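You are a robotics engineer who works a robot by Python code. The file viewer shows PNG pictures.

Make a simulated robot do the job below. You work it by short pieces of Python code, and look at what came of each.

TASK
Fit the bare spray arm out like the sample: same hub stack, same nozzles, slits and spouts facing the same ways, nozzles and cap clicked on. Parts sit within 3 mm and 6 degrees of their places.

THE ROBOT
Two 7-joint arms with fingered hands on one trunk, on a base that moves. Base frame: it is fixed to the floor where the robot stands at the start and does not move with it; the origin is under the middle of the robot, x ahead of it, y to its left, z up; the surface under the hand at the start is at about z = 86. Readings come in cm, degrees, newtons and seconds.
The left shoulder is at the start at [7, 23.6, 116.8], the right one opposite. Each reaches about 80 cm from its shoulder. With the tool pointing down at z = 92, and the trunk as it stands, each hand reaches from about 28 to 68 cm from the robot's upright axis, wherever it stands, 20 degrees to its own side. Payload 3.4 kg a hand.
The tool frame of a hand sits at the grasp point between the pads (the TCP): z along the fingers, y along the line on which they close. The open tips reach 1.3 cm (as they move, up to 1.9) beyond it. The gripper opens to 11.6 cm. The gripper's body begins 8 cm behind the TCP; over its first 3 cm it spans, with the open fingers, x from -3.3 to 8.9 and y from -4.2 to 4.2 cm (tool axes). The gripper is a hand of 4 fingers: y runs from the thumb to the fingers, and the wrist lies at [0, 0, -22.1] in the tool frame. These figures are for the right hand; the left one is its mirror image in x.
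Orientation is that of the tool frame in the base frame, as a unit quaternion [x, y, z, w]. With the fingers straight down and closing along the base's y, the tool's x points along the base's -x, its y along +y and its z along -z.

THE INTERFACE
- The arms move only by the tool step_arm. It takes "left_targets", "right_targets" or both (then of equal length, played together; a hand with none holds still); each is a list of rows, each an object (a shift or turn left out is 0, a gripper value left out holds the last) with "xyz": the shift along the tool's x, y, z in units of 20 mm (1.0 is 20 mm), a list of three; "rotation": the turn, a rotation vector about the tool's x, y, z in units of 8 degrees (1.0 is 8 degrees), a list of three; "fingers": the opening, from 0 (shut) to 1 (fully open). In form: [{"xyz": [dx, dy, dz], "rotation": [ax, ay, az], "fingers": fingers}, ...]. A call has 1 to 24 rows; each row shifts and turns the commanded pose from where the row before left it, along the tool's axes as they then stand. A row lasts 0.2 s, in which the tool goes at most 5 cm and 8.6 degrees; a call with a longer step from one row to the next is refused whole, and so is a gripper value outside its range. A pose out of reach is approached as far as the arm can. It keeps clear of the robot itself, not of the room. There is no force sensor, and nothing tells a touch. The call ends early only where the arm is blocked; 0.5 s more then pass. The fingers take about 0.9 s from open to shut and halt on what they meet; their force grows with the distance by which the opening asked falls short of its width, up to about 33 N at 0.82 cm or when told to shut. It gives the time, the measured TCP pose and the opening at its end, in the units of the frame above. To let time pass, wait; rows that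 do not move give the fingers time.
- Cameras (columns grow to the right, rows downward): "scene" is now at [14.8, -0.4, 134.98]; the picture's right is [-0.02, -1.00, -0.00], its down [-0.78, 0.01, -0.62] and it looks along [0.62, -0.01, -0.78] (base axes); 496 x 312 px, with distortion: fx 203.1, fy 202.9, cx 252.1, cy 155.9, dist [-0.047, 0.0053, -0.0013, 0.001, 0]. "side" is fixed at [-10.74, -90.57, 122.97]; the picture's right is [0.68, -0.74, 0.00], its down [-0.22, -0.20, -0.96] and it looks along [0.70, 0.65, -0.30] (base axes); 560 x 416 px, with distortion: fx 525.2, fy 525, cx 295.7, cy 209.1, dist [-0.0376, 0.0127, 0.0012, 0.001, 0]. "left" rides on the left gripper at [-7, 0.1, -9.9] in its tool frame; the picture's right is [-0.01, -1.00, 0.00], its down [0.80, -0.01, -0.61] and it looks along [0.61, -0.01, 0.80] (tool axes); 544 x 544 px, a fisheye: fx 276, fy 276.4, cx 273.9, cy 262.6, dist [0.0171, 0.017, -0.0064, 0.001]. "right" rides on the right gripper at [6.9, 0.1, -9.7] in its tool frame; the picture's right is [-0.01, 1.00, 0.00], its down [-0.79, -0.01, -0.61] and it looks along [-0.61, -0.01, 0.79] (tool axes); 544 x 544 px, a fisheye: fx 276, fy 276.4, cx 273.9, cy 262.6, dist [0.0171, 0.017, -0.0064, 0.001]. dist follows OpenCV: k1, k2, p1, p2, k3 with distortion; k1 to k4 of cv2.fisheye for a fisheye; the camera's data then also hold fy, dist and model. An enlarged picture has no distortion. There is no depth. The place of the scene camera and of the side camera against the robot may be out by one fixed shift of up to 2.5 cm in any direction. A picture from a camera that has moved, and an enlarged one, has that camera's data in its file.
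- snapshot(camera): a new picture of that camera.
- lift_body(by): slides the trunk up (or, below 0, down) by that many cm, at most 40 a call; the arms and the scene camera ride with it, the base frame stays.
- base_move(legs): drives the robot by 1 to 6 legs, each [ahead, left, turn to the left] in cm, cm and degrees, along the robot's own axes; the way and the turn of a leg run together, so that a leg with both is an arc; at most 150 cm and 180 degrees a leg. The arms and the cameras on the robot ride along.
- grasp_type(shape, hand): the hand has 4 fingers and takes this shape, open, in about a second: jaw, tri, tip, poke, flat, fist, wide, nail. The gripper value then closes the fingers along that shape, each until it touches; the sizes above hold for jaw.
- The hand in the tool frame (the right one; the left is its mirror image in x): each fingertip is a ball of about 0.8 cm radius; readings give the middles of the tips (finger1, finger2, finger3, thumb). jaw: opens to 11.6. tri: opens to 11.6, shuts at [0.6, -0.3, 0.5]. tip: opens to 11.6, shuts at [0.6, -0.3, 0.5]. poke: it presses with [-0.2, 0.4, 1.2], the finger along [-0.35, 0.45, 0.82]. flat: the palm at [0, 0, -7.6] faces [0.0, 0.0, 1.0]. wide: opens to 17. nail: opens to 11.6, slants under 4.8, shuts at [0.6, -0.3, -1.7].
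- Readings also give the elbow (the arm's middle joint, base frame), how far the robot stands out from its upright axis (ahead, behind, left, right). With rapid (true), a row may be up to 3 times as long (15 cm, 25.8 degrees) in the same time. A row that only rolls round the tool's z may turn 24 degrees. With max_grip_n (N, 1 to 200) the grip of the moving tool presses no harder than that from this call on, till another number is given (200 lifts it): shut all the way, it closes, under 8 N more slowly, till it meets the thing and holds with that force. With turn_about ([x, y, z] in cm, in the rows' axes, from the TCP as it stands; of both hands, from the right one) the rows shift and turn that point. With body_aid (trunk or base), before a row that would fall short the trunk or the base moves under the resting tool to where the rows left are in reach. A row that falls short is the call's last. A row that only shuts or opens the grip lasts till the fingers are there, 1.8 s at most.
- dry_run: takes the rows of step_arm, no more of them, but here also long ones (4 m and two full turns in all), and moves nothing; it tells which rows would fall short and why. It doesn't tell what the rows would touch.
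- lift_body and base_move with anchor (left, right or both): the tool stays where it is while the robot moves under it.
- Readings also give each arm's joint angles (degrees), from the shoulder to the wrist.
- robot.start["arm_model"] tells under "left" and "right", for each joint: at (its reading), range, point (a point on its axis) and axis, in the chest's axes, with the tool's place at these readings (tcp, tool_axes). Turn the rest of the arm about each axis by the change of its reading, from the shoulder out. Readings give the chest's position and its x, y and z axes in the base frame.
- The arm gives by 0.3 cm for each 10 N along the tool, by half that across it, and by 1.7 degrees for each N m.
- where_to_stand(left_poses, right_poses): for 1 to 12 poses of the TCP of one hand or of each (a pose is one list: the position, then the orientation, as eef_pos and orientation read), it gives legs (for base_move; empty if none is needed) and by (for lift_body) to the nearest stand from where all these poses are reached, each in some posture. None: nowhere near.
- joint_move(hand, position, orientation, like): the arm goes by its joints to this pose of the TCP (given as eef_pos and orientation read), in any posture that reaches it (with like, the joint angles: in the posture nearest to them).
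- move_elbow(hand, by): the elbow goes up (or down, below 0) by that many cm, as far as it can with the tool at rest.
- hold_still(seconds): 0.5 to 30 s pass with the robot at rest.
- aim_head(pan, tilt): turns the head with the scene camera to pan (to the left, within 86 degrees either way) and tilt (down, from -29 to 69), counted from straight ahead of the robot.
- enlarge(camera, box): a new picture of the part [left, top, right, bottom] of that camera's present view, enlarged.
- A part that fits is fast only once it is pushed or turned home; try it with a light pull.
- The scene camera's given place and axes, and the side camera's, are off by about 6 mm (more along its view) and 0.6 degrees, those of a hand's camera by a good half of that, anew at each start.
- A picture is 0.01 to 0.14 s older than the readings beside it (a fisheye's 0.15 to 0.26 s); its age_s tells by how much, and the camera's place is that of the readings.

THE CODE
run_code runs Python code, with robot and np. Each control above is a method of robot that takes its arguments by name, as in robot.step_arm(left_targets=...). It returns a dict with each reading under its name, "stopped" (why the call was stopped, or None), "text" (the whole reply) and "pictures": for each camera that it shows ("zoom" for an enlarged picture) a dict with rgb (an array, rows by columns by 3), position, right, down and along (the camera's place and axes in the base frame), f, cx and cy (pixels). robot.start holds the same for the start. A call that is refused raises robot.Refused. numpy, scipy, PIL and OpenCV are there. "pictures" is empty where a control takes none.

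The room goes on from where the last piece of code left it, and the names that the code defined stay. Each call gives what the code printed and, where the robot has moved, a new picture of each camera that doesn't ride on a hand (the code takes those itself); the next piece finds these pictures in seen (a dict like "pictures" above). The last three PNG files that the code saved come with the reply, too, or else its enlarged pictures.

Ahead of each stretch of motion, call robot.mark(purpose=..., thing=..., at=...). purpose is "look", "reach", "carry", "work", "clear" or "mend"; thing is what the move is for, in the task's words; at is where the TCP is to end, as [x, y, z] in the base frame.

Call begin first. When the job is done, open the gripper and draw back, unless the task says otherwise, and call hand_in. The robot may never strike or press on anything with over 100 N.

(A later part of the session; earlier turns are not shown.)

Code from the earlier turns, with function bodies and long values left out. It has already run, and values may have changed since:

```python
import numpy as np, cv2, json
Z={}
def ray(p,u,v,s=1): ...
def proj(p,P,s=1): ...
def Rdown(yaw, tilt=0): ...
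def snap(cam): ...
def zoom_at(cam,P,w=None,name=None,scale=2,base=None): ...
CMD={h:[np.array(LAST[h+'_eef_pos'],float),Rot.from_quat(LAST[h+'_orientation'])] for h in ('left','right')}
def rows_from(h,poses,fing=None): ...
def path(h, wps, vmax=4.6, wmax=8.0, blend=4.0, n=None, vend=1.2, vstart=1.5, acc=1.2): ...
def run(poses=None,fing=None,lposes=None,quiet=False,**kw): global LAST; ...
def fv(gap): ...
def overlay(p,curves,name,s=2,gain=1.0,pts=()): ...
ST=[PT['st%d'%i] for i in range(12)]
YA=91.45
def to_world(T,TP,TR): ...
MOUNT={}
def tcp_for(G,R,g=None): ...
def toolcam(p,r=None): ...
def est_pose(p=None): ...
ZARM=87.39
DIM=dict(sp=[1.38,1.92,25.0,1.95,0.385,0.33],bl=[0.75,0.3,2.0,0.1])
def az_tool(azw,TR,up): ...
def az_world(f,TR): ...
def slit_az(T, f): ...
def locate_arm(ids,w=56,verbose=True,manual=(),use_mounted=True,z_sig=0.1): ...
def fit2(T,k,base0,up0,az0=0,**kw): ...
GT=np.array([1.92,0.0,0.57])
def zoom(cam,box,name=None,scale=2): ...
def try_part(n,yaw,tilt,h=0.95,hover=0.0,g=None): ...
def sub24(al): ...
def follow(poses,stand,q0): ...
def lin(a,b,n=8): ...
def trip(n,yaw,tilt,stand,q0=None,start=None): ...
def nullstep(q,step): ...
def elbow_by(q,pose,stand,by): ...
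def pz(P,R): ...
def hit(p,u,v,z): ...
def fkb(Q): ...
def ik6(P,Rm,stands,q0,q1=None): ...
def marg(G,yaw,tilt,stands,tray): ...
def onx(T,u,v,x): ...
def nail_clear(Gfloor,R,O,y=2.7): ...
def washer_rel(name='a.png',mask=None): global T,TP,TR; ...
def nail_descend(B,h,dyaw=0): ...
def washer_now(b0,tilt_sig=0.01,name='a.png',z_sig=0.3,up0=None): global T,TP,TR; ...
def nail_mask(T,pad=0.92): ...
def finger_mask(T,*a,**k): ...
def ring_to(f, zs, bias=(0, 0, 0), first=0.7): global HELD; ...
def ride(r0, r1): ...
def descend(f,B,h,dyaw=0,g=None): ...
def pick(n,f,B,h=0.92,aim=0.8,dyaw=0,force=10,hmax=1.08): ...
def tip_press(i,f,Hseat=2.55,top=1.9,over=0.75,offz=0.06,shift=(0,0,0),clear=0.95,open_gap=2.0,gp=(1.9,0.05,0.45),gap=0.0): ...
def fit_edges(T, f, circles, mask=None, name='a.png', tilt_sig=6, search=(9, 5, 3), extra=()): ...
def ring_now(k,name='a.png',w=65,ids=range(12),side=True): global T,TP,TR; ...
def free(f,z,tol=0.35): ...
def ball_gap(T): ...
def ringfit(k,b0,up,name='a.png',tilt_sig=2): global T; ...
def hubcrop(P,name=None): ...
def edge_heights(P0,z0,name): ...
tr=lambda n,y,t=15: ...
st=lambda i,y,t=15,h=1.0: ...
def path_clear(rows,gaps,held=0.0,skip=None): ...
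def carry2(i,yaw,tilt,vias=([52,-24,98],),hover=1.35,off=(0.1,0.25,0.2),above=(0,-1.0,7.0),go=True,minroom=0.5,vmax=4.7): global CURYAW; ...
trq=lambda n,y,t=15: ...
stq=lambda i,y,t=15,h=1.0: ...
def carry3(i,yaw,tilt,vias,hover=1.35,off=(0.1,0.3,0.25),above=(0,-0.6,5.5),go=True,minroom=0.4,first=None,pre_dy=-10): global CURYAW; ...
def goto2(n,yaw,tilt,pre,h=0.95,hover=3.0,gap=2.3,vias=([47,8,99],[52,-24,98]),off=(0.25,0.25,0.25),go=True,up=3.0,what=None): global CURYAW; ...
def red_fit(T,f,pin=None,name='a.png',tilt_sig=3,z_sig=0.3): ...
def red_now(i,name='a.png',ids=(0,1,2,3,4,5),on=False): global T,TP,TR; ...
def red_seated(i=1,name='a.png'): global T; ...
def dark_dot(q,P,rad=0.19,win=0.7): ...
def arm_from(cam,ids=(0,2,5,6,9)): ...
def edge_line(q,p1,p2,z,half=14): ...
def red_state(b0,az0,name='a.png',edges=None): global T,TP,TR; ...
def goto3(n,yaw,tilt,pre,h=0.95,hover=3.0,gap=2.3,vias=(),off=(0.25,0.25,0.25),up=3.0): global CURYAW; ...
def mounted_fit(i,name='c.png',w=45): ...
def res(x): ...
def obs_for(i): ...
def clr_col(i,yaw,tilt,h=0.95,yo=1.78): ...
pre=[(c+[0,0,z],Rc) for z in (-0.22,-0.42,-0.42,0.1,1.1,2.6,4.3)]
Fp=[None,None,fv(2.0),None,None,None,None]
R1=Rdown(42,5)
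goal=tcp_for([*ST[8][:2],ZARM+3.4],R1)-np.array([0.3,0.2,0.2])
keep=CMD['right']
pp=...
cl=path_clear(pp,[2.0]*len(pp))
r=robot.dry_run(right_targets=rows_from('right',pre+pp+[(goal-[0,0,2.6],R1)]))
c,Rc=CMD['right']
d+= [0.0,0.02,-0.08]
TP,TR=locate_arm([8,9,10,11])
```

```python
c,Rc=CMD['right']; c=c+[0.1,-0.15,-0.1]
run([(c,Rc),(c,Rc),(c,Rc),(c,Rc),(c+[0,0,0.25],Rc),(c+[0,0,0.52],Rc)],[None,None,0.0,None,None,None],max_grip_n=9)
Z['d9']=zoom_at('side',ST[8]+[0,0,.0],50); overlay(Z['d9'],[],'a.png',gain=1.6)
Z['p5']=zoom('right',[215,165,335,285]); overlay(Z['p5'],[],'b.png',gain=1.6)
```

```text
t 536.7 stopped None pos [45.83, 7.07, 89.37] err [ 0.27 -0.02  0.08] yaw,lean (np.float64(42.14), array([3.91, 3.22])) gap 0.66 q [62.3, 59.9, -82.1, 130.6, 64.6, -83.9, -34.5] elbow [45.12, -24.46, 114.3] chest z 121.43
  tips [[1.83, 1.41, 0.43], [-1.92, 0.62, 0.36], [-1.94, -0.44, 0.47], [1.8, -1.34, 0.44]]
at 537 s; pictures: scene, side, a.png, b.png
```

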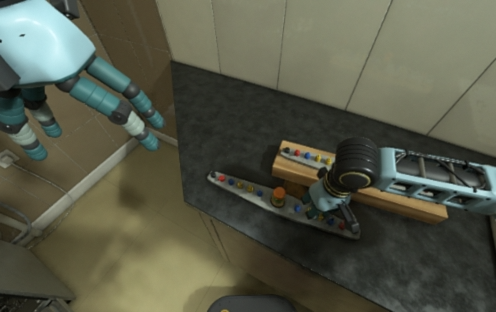

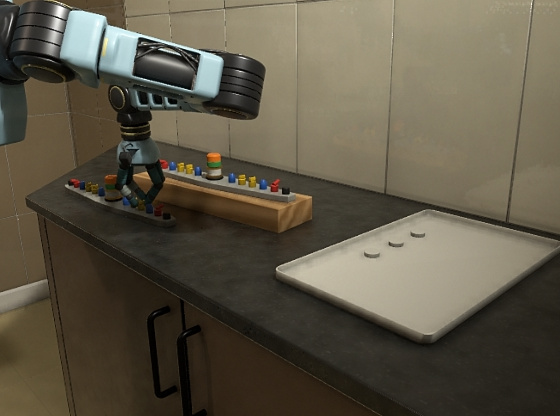

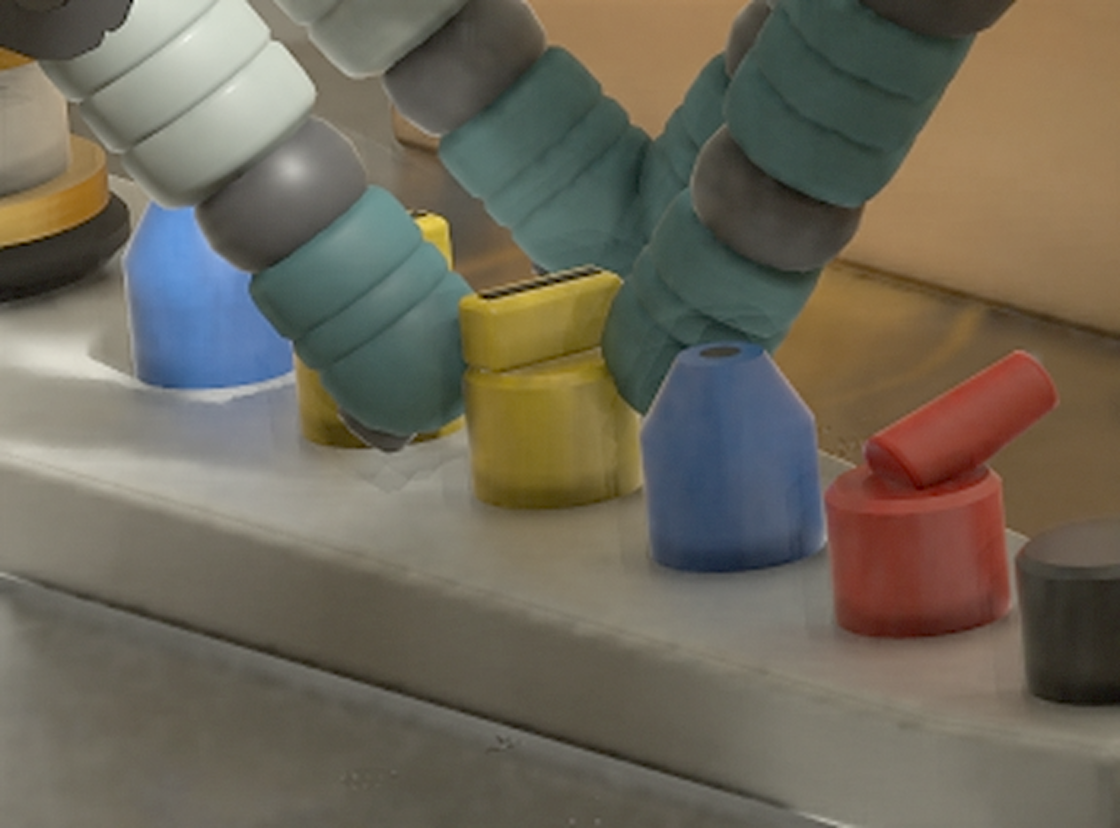

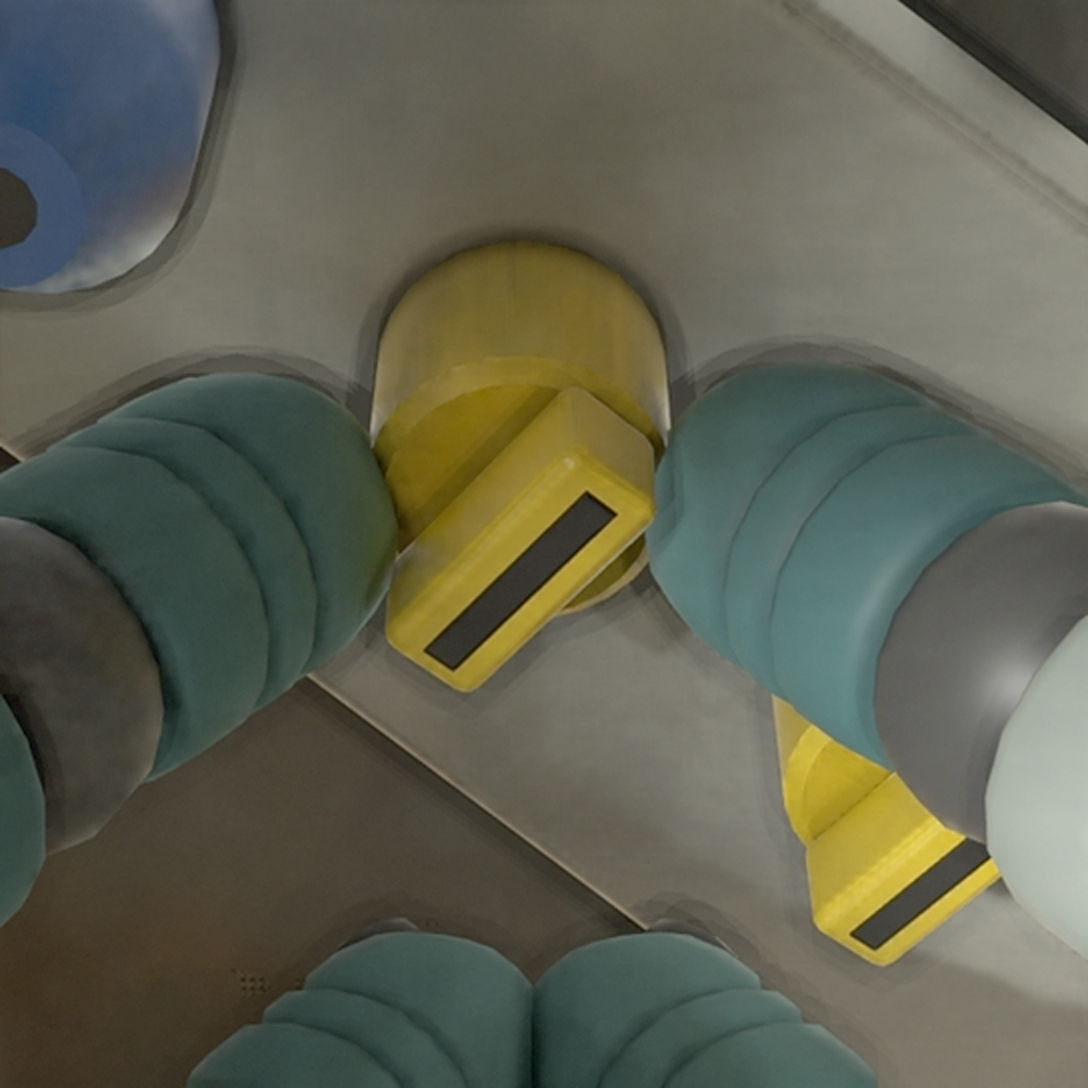

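```python
c,Rc=CMD['right']
pre=[(c+[0,0,z],Rc) for z in (-0.18,-0.18,-0.18,0.3,1.2,2.6,4.3)]; Fp=[None,fv(1.9),None,None,None,None,None]
R1=Rdown(25,0); goal=np.array([38.5,16,107.0])
keep=CMD['right']; CMD['right']=list(pre[-1])
pp=path('right',[(pre[-1][0]+[0,0.5,6.5],Rc),(goal,R1)],vmax=4.0,vstart=1.9,vend=0.8,acc=1.0,blend=4); CMD['right']=keep
F=[None,None]+[1.0]+[None]*(len(pp)-3)
cl=path_clear(pp,[1.9,1.9,5,8]+[11.6]*(len(pp)-4)); print(len(pp),cl)
r=robot.dry_run(right_targets=rows_from('right',pre+pp)); print(r['text'][:300])
if 'every row' in r['text'] and min(cl)[0]>1.0:
    robot.mark(purpose='clear',thing='spray arm',at=[float(x) for x in goal])
    run(pre+pp,Fp+F,max_grip_n=200); CURYAW=25
    overlay(snap('right'),[],'a.png',gain=1.4)
    Z['e1']=zoom('side',[55,140,215,240]); overlay(Z['e1'],[],'b.png',gain=1.5)
    Z['e2']=zoom('side',[140,135,310,220]); overlay(Z['e2'],[],'c.png',gain=1.5)
```

```text
7 [(5.1, 'y3'), (7.0, 'stack'), (8.0, 'stack'), (9.9, 'stack'), (12.2, 'stack'), (13.5, 'stack'), (13.8, 'stack')]
every row is in reach
right fingertips at the last pose, as now bent (base frame): [[36.4, 16.5, 106.6], [40.2, 17.3, 106.8], [40.7, 16.3, 106.8], [37.7, 14.1, 106.7]]
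t 540.8 stopped None pos [38.71, 16.17, 107.26] err [0.21 0.17 0.26] yaw,lean (np.float64(25.29), array([ 0.32, -0.4 ])) gap 11.54 q [91.7, 33.1, -76.5, 123.0, 99.0, -101.6, 2.6] elbow [49.55, -11.32, 122.89] chest z 121.69
  tips [[1.94, 6.56, 0.5], [-1.9, 6.76, 0.55], [-1.89, -6.61, 0.48], [1.78, -6.53, 0.49]]
at 541 s; pictures: scene, side, a.png, b.png, c.png
```

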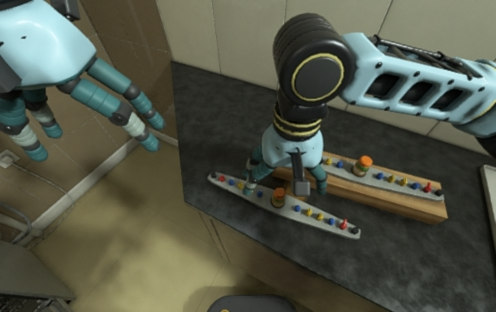

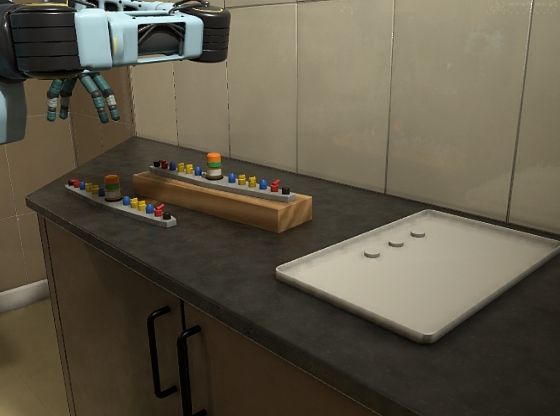

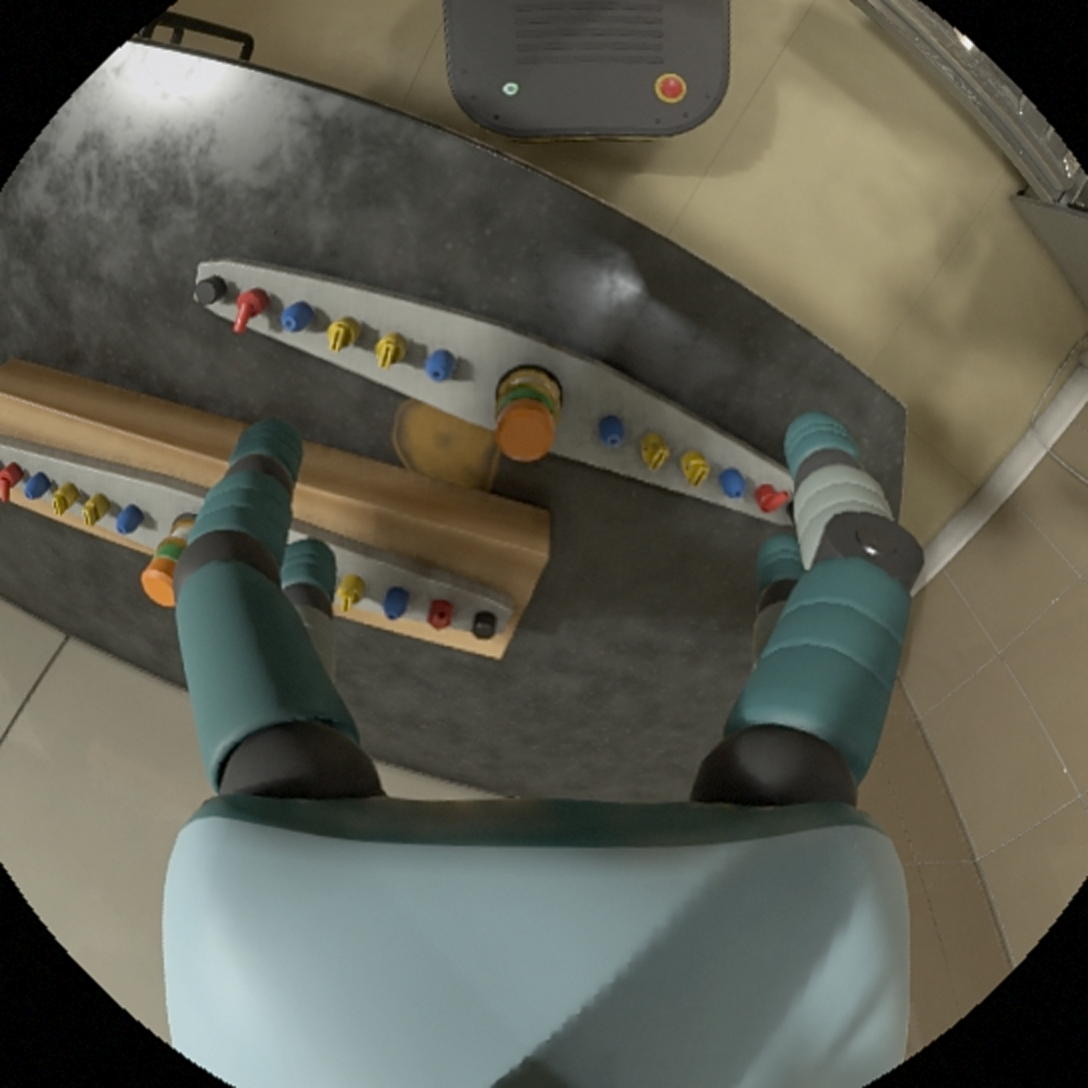

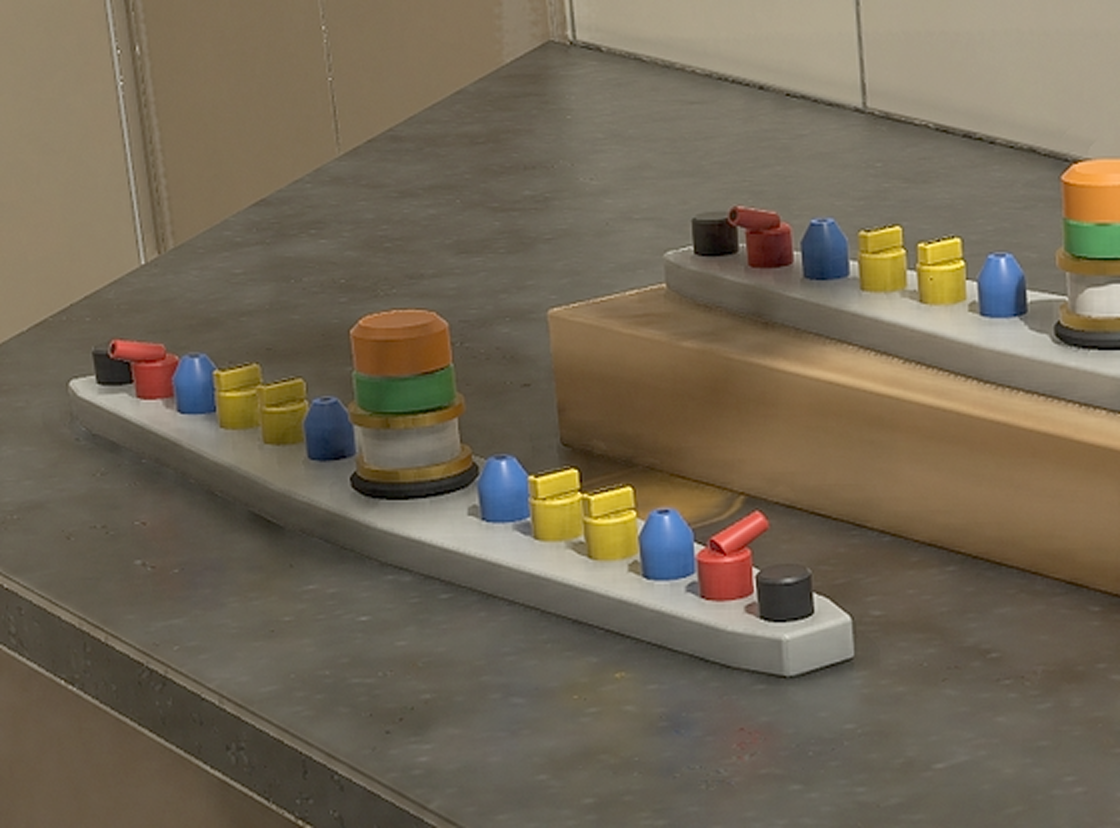

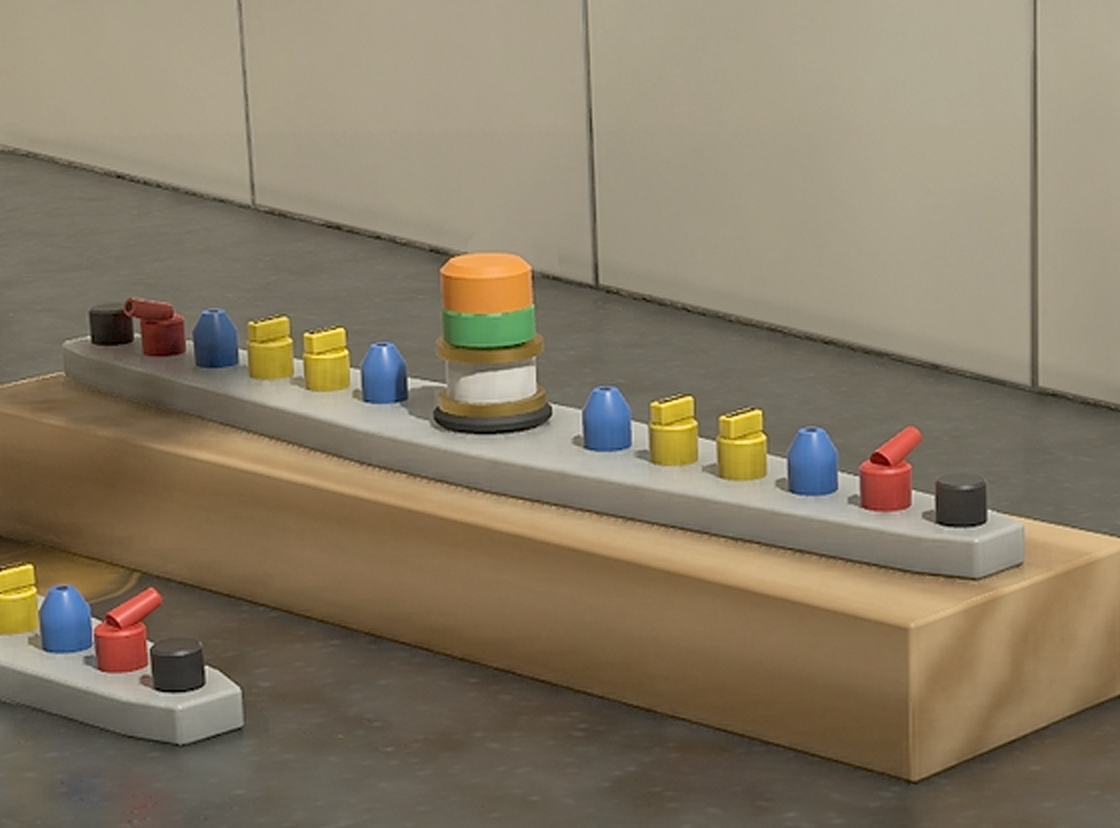

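```python
base=snap('right'); TP,TR=est_pose(base); Bt=toolcam(base); up=TR.inv().apply([0,0,1])
def fit_at(k,P,az,w=23,name=None):
    b0=TR.inv().apply(np.array(P)-TP); u,v=proj(Bt,b0+up)[0]; u=min(max(u,w),544-w)
    Tq=toolcam(zoom('right',[int(u-w),int(v-w),int(u+w),int(v+w)]))
    g=fit2(Tq,k,b0,up,az_tool(az,TR,up),pos_sig=(1,1,0.03),tilt_sig=0.3,az_sig=15,mask=np.zeros(Tq['rgb'].shape[:2],np.uint8),name=name,search=(40,20,8,4),verbose=False)
    s=None
    if k=='y': s=az_world({'dir':slit_az(Tq,g)[0]},TR)
    return TP+TR.apply(g['b']),az_world(g,TR),s,g['err'],Tq
out={}
for i in range(1,12):
    try:
        out[i]=fit_at(MOUNT[i][0],[*ST[i][:2],ZARM],YA-90+(180 if i==1 else 0),name={1:'a.png',7:'b.png'}.get(i))
    except Exception as e: print(i,e)
P=np.array([out[i][0] for i in out]); co=np.polyfit(P[:,1],P[:,0],1); hd=-np.degrees(np.arctan(co[0])); print('heading',hd,'centre',(out[5][0]+out[6][0])/2)
wrap=lambda a:(a+90)%180-90
for i in out:
    p,az,s,e,_=out[i]; print(i,MOUNT[i],p.round(2),'off line %.2f'%(p[0]-np.polyval(co,p[1])),('az rel %.1f'%wrap(az-hd)) if MOUNT[i][0] in 'ry' else '',('slit rel %.1f'%wrap(s-hd)) if s is not None else '','err %.2f'%e)
Z['h1']=zoom_at('side',[44.2,17.3,90.0],40); Z['h2']=zoom_at('side',[59.8,0,95.0],40)
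a=np.hstack([Z['h1']['rgb'],Z['h2']['rgb']]); from PIL import Image; Image.fromarray(np.clip(a*1.4,0,255).astype(np.uint8)).save('c.png')
```

```text
heading 1.496917193725893 centre [44.184 17.349 87.398]
1 r1 [43.71 34.88 87.4 ] off line 0.02 az rel -2.2  err 0.62
2 b1 [43.79 31.85 87.41] off line 0.02   err 0.52
3 y2 [43.83 28.77 87.49] off line -0.01 az rel 0.5 slit rel 1.2 err 0.28
4 y1 [43.89 25.72 87.58] off line -0.04 az rel -0.1 slit rel 0.1 err 0.22
5 b2 [44.04 22.78 87.4 ] off line 0.03   err 0.54
6 b3 [44.33 11.92 87.39] off line 0.04   err 0.26
7 y4 [44.41  8.91 87.41] off line 0.04 az rel 1.1 slit rel 1.5 err 0.21
8 y3 [44.16  6.26 87.35] off line -0.28 az rel -0.8 slit rel 1.4 err 0.93
9 b4 [44.58  2.9  87.39] off line 0.05   err 0.46
10 r2 [44.66 -0.09 87.39] off line 0.05 az rel -1.2  err 0.51
11 k2 [44.74 -3.11 87.39] off line 0.06   err 0.61
at 541 s; pictures: a.png, b.png, c.png
```

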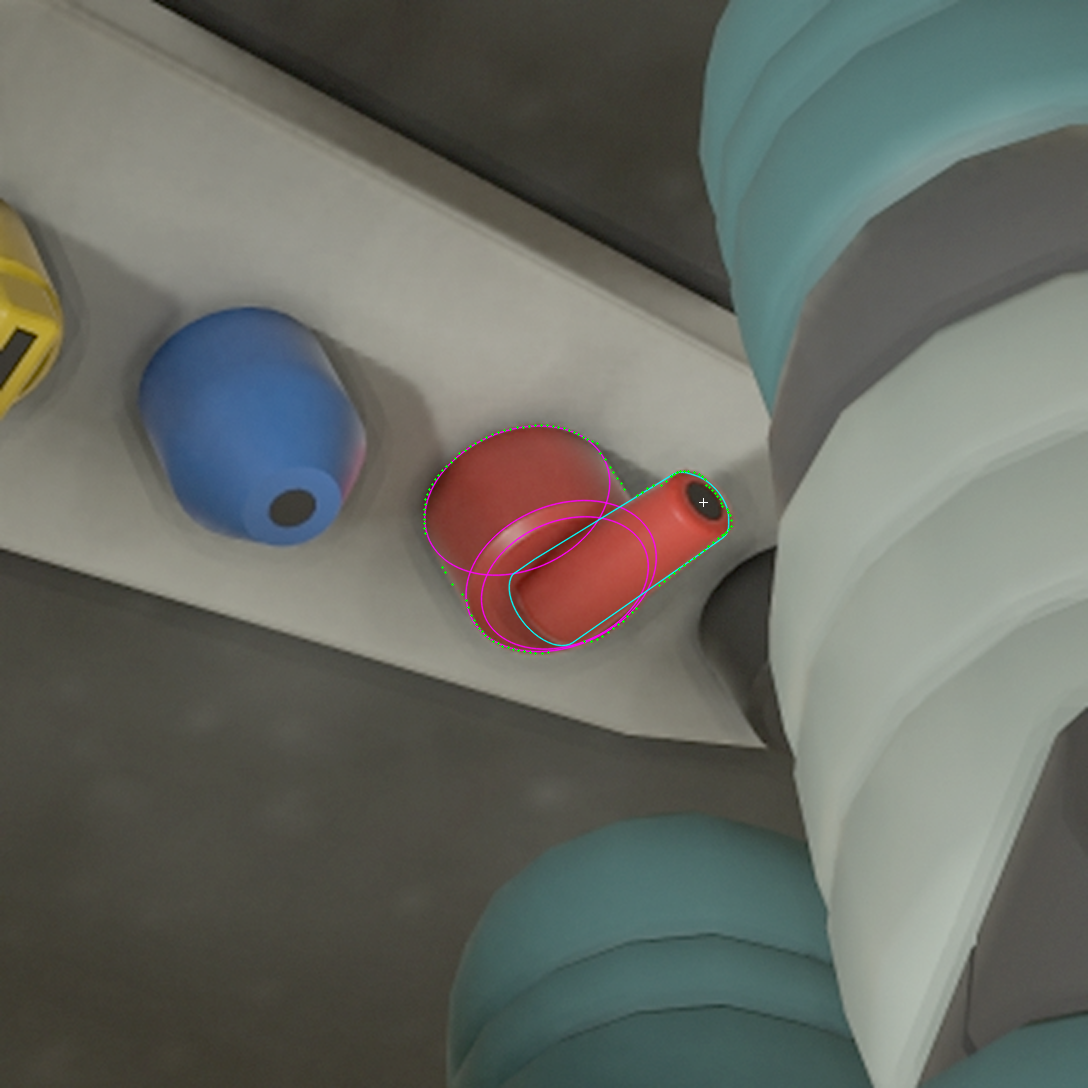

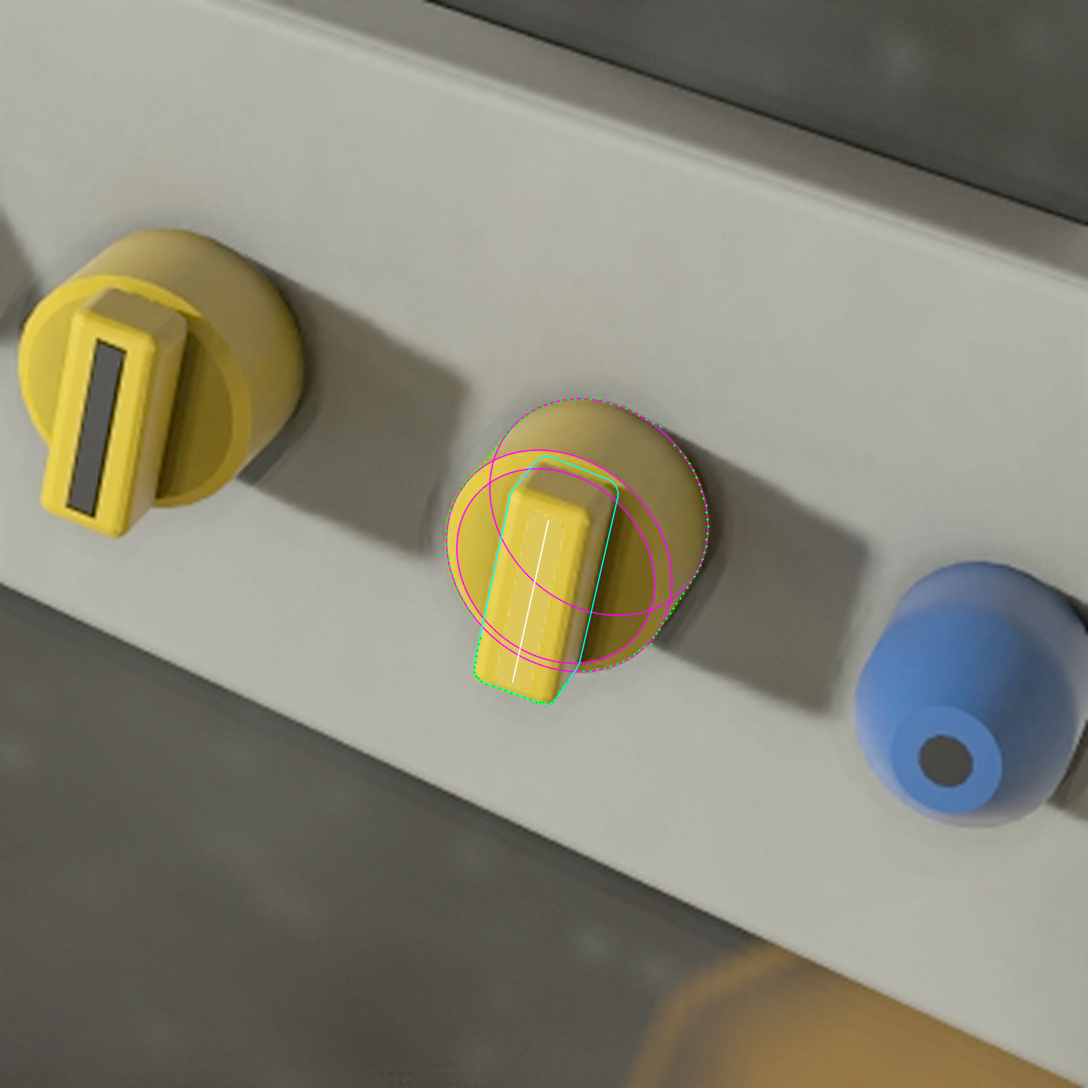

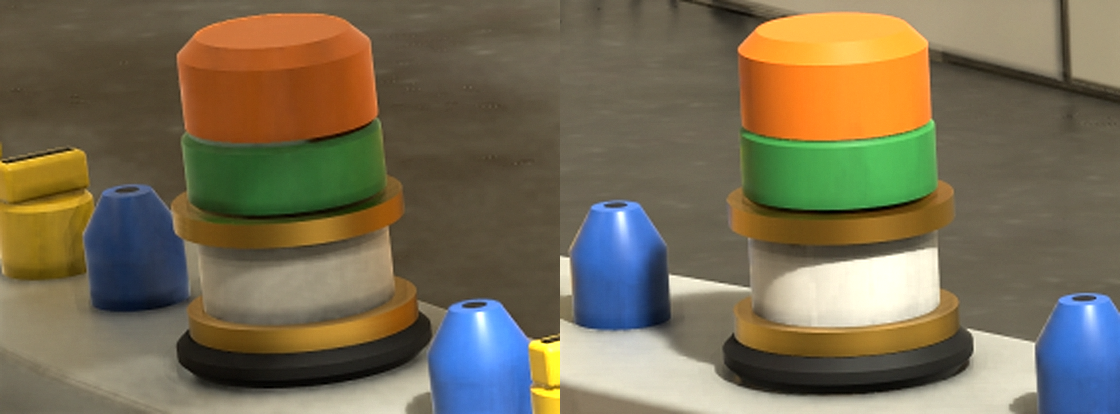

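```python
P8=(out[7][0]+out[9][0])/2; P8[2]=ZARM
Tq=out[8][4]; b0=TR.inv().apply(P8-TP)
u,v=proj(Bt,b0+up)[0]; Tq=toolcam(zoom('right',[int(u-23),int(v-23),int(u+23),int(v+23)]))
g=fit2(Tq,'y',b0,up,az_tool(1.5,TR,up),pos_sig=(1,1,0.1),tilt_sig=1,az_sig=10,mask=np.zeros(Tq['rgb'].shape[:2],np.uint8),name='a.png',search=(8,4,3))
print('y3',TP+TR.apply(g['b'])-P8,az_world(g,TR)-1.5,az_world({'dir':slit_az(Tq,g)[0]},TR)-1.5)
Z['s1']=zoom('right',[150,265,270,345]); overlay(Z['s1'],[],'b.png',gain=1.4)
Z['s2']=zoom('right',[0,215,80,285]); overlay(Z['s2'],[],'c.png',gain=1.4)
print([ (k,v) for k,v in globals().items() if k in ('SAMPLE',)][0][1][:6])
```

```text
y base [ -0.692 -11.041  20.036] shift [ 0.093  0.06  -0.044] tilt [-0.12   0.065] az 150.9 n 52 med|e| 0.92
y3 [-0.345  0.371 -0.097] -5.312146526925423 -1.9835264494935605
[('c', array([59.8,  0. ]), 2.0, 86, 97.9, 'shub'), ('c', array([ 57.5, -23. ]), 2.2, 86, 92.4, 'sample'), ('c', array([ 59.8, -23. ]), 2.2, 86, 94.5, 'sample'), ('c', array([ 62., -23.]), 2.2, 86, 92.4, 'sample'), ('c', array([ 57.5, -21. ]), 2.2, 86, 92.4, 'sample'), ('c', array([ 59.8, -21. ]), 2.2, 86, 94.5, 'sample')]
at 541 s; pictures: a.png, b.png, c.png
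```

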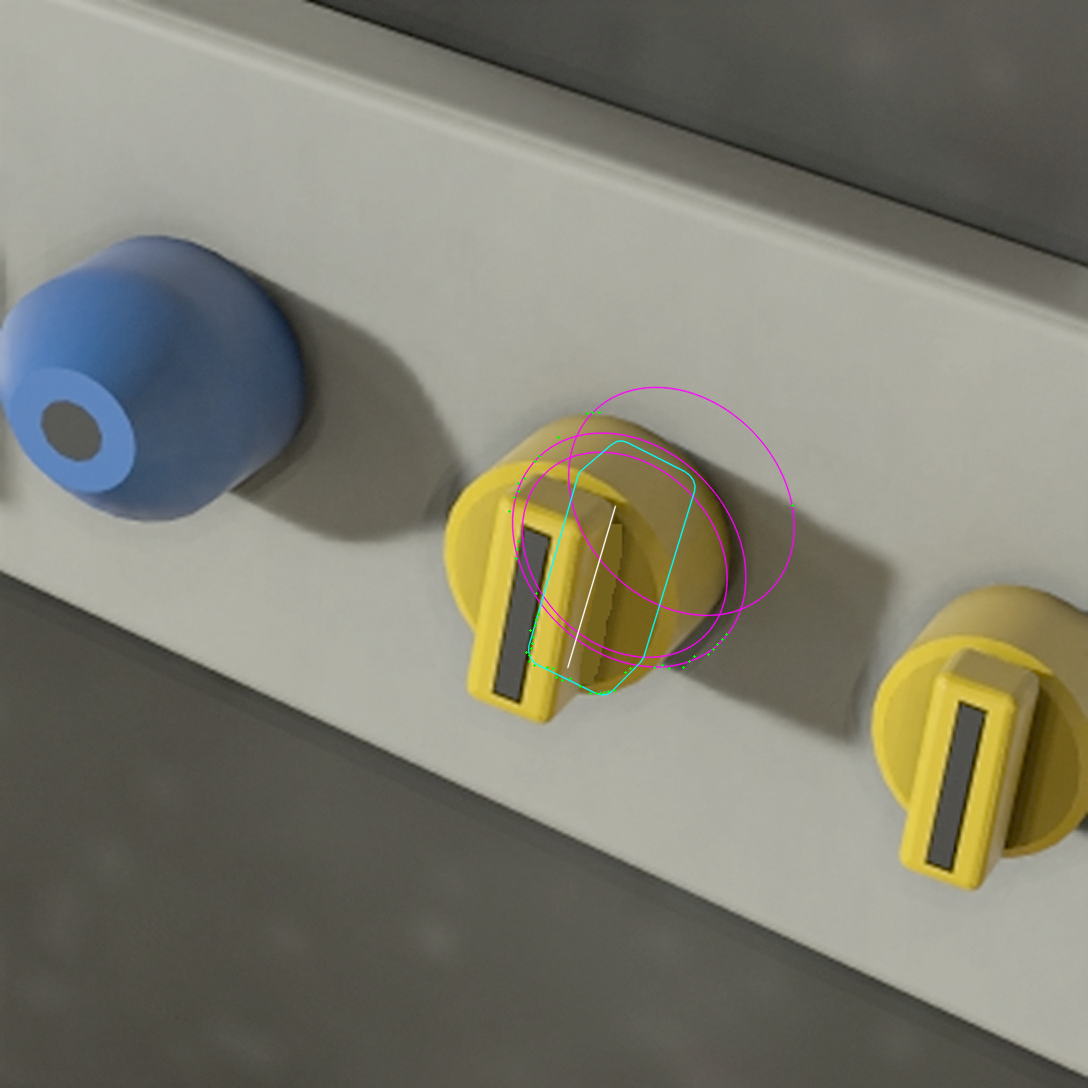

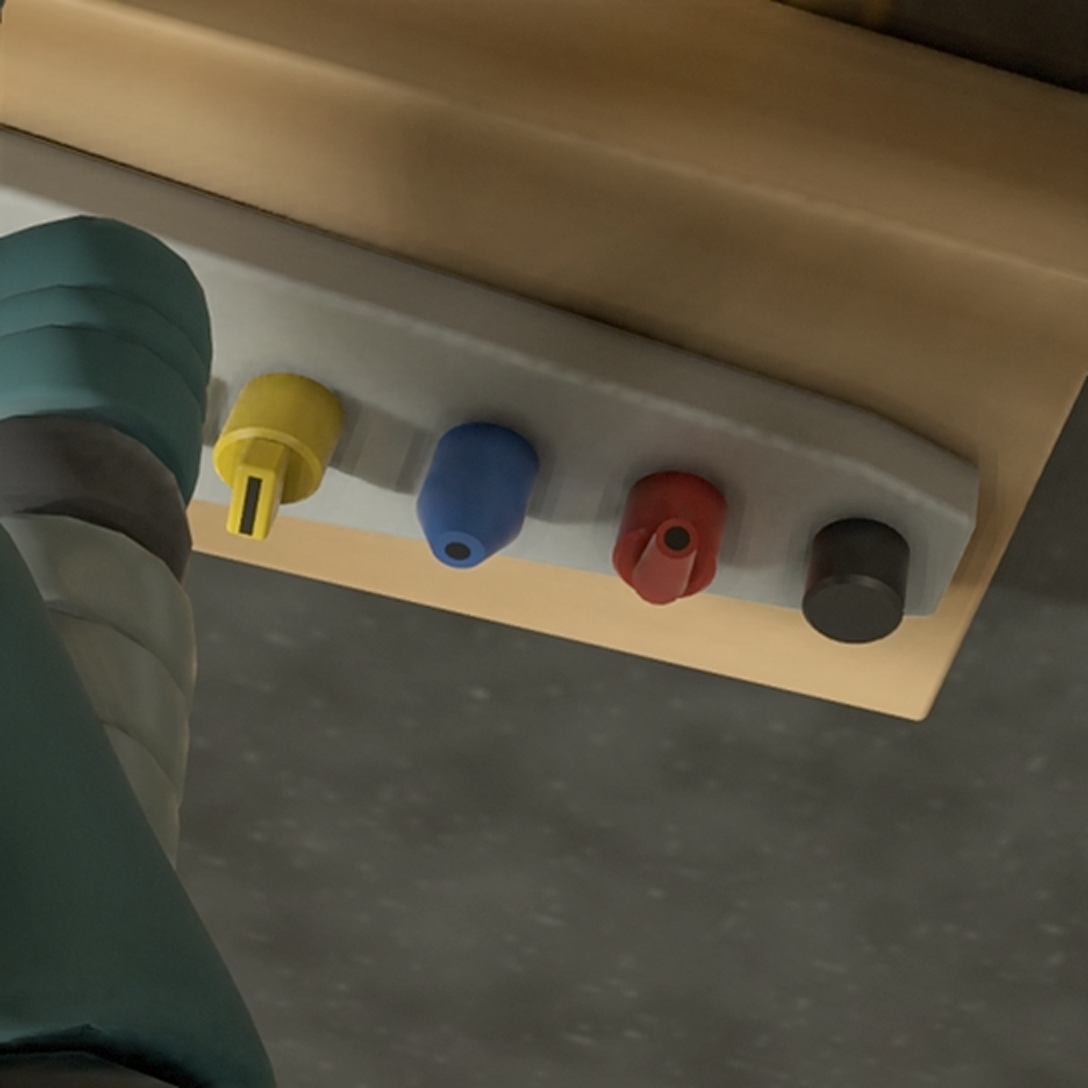

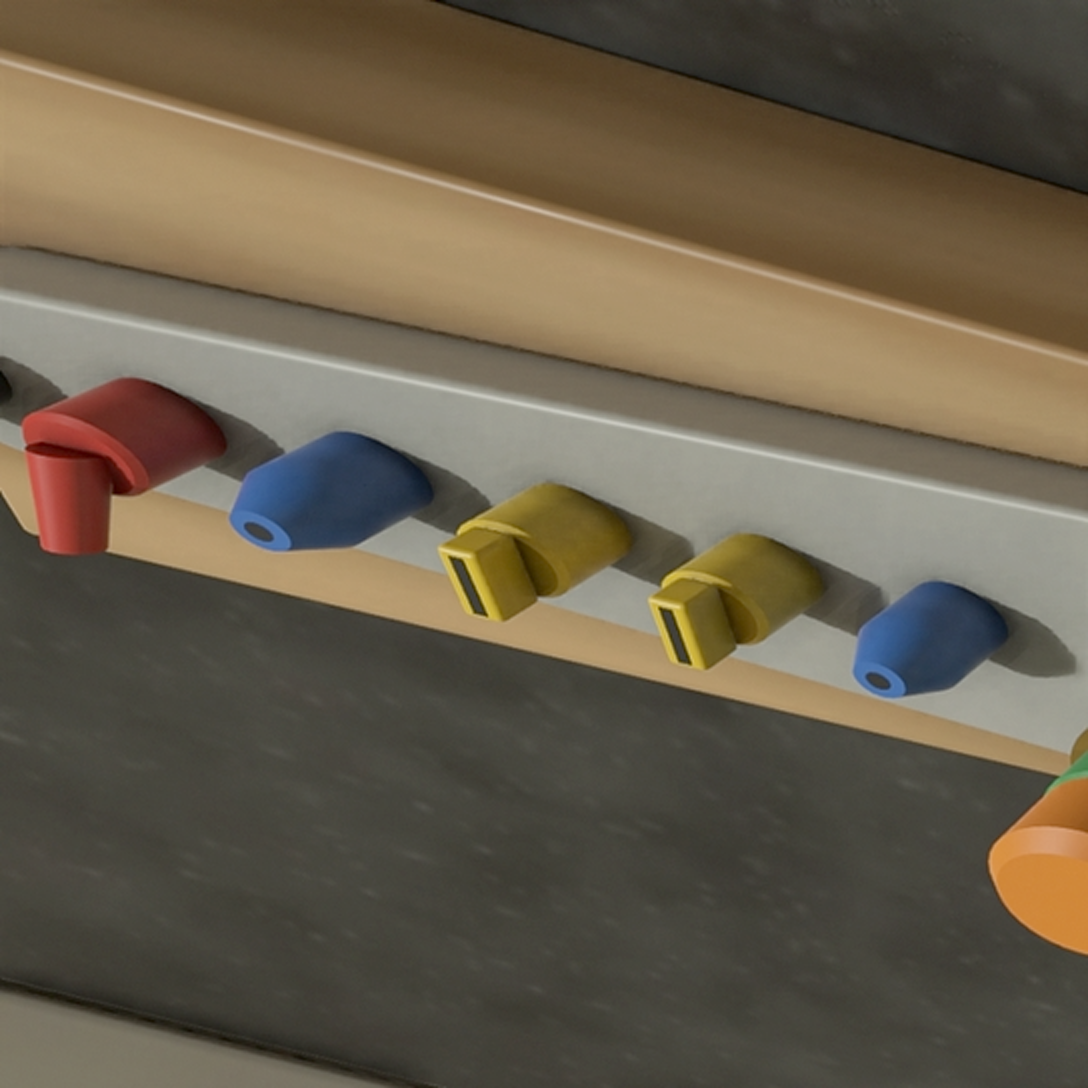

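```python
def onplane(p,uv,z):
    W=to_world(toolcam(p) if 'istool' not in p else p,TP,TR); o,d=ray(W,*((np.array(uv,float)+.5)/2-.5)); return o+d*(z-o[2])/d[2]
Tq2=dict(Tq,istool=1)
azof=lambda a,b: np.degrees(np.arctan2(*(b-a)[[1,0]]))
for nm,(a,b) in dict(y3=((538,532),(506,699)),y4=((973,705),(939,867))).items():
    A,Bq=onplane(Tq2,a,ZARM+2.02),onplane(Tq2,b,ZARM+2.02); print(nm,'centre',((A+Bq)/2).round(2),'slit rel. arm',round(azof(A,Bq)-1.5,1))
print('y3 should be at',P8.round(2))
ZS=ZARM+5.0
bl=onplane(Z['s1'],(457,550),ZS+1.93); bk=onplane(Z['s1'],(853,607),ZS+1.3); br=onplane(Z['s2'],(258,531),ZS+1.93); br2=onplane(Z['s2'],(879,680),ZS+1.93)
hs=azof(br,bl)-90; print('sample heading',round(hs,1),bl.round(2),bk.round(2),br.round(2),br2.round(2),'span',np.linalg.norm(bl-br).round(2))
for p,a,b in ((Z['s1'],(256,478),(246,533)),(Z['s2'],(458,559),(480,613)),(Z['s2'],(667,609),(685,662))):
    print('sample slit rel',round(azof(onplane(p,a,ZS+2.02),onplane(p,b,ZS+2.02))-hs,1))
rc=(bl+bk)/2; tip=onplane(Z['s1'],(676,538),ZS+DIM['sp'][1]); print('sample left spout rel',round(azof(rc,tip)%360-hs,1),np.linalg.norm((tip-rc)[:2]).round(2))
print('arm moved',np.linalg.norm(np.array([44.184,17.349])-[42.99,18.22]).round(2))
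```

```text
y3 centre [44.5   5.9  89.41] slit rel. arm -0.9
y4 centre [44.41  8.91 89.41] slit rel. arm 1.6
y3 should be at [44.49  5.91 87.39]
sample heading 4.9 [58.56 14.36 94.32] [57.91 20.36 93.69] [ 61.02 -14.35  94.32] [60.24 -5.38 94.32] span 28.82
sample slit rel 0.1
sample slit rel -1.5
sample slit rel -0.9
sample left spout rel 180.1 1.34
arm moved 1.48
at 541 s; pictures: none, as the robot has not moved
```

Request:
hand_in()

```text
Handed in.
```

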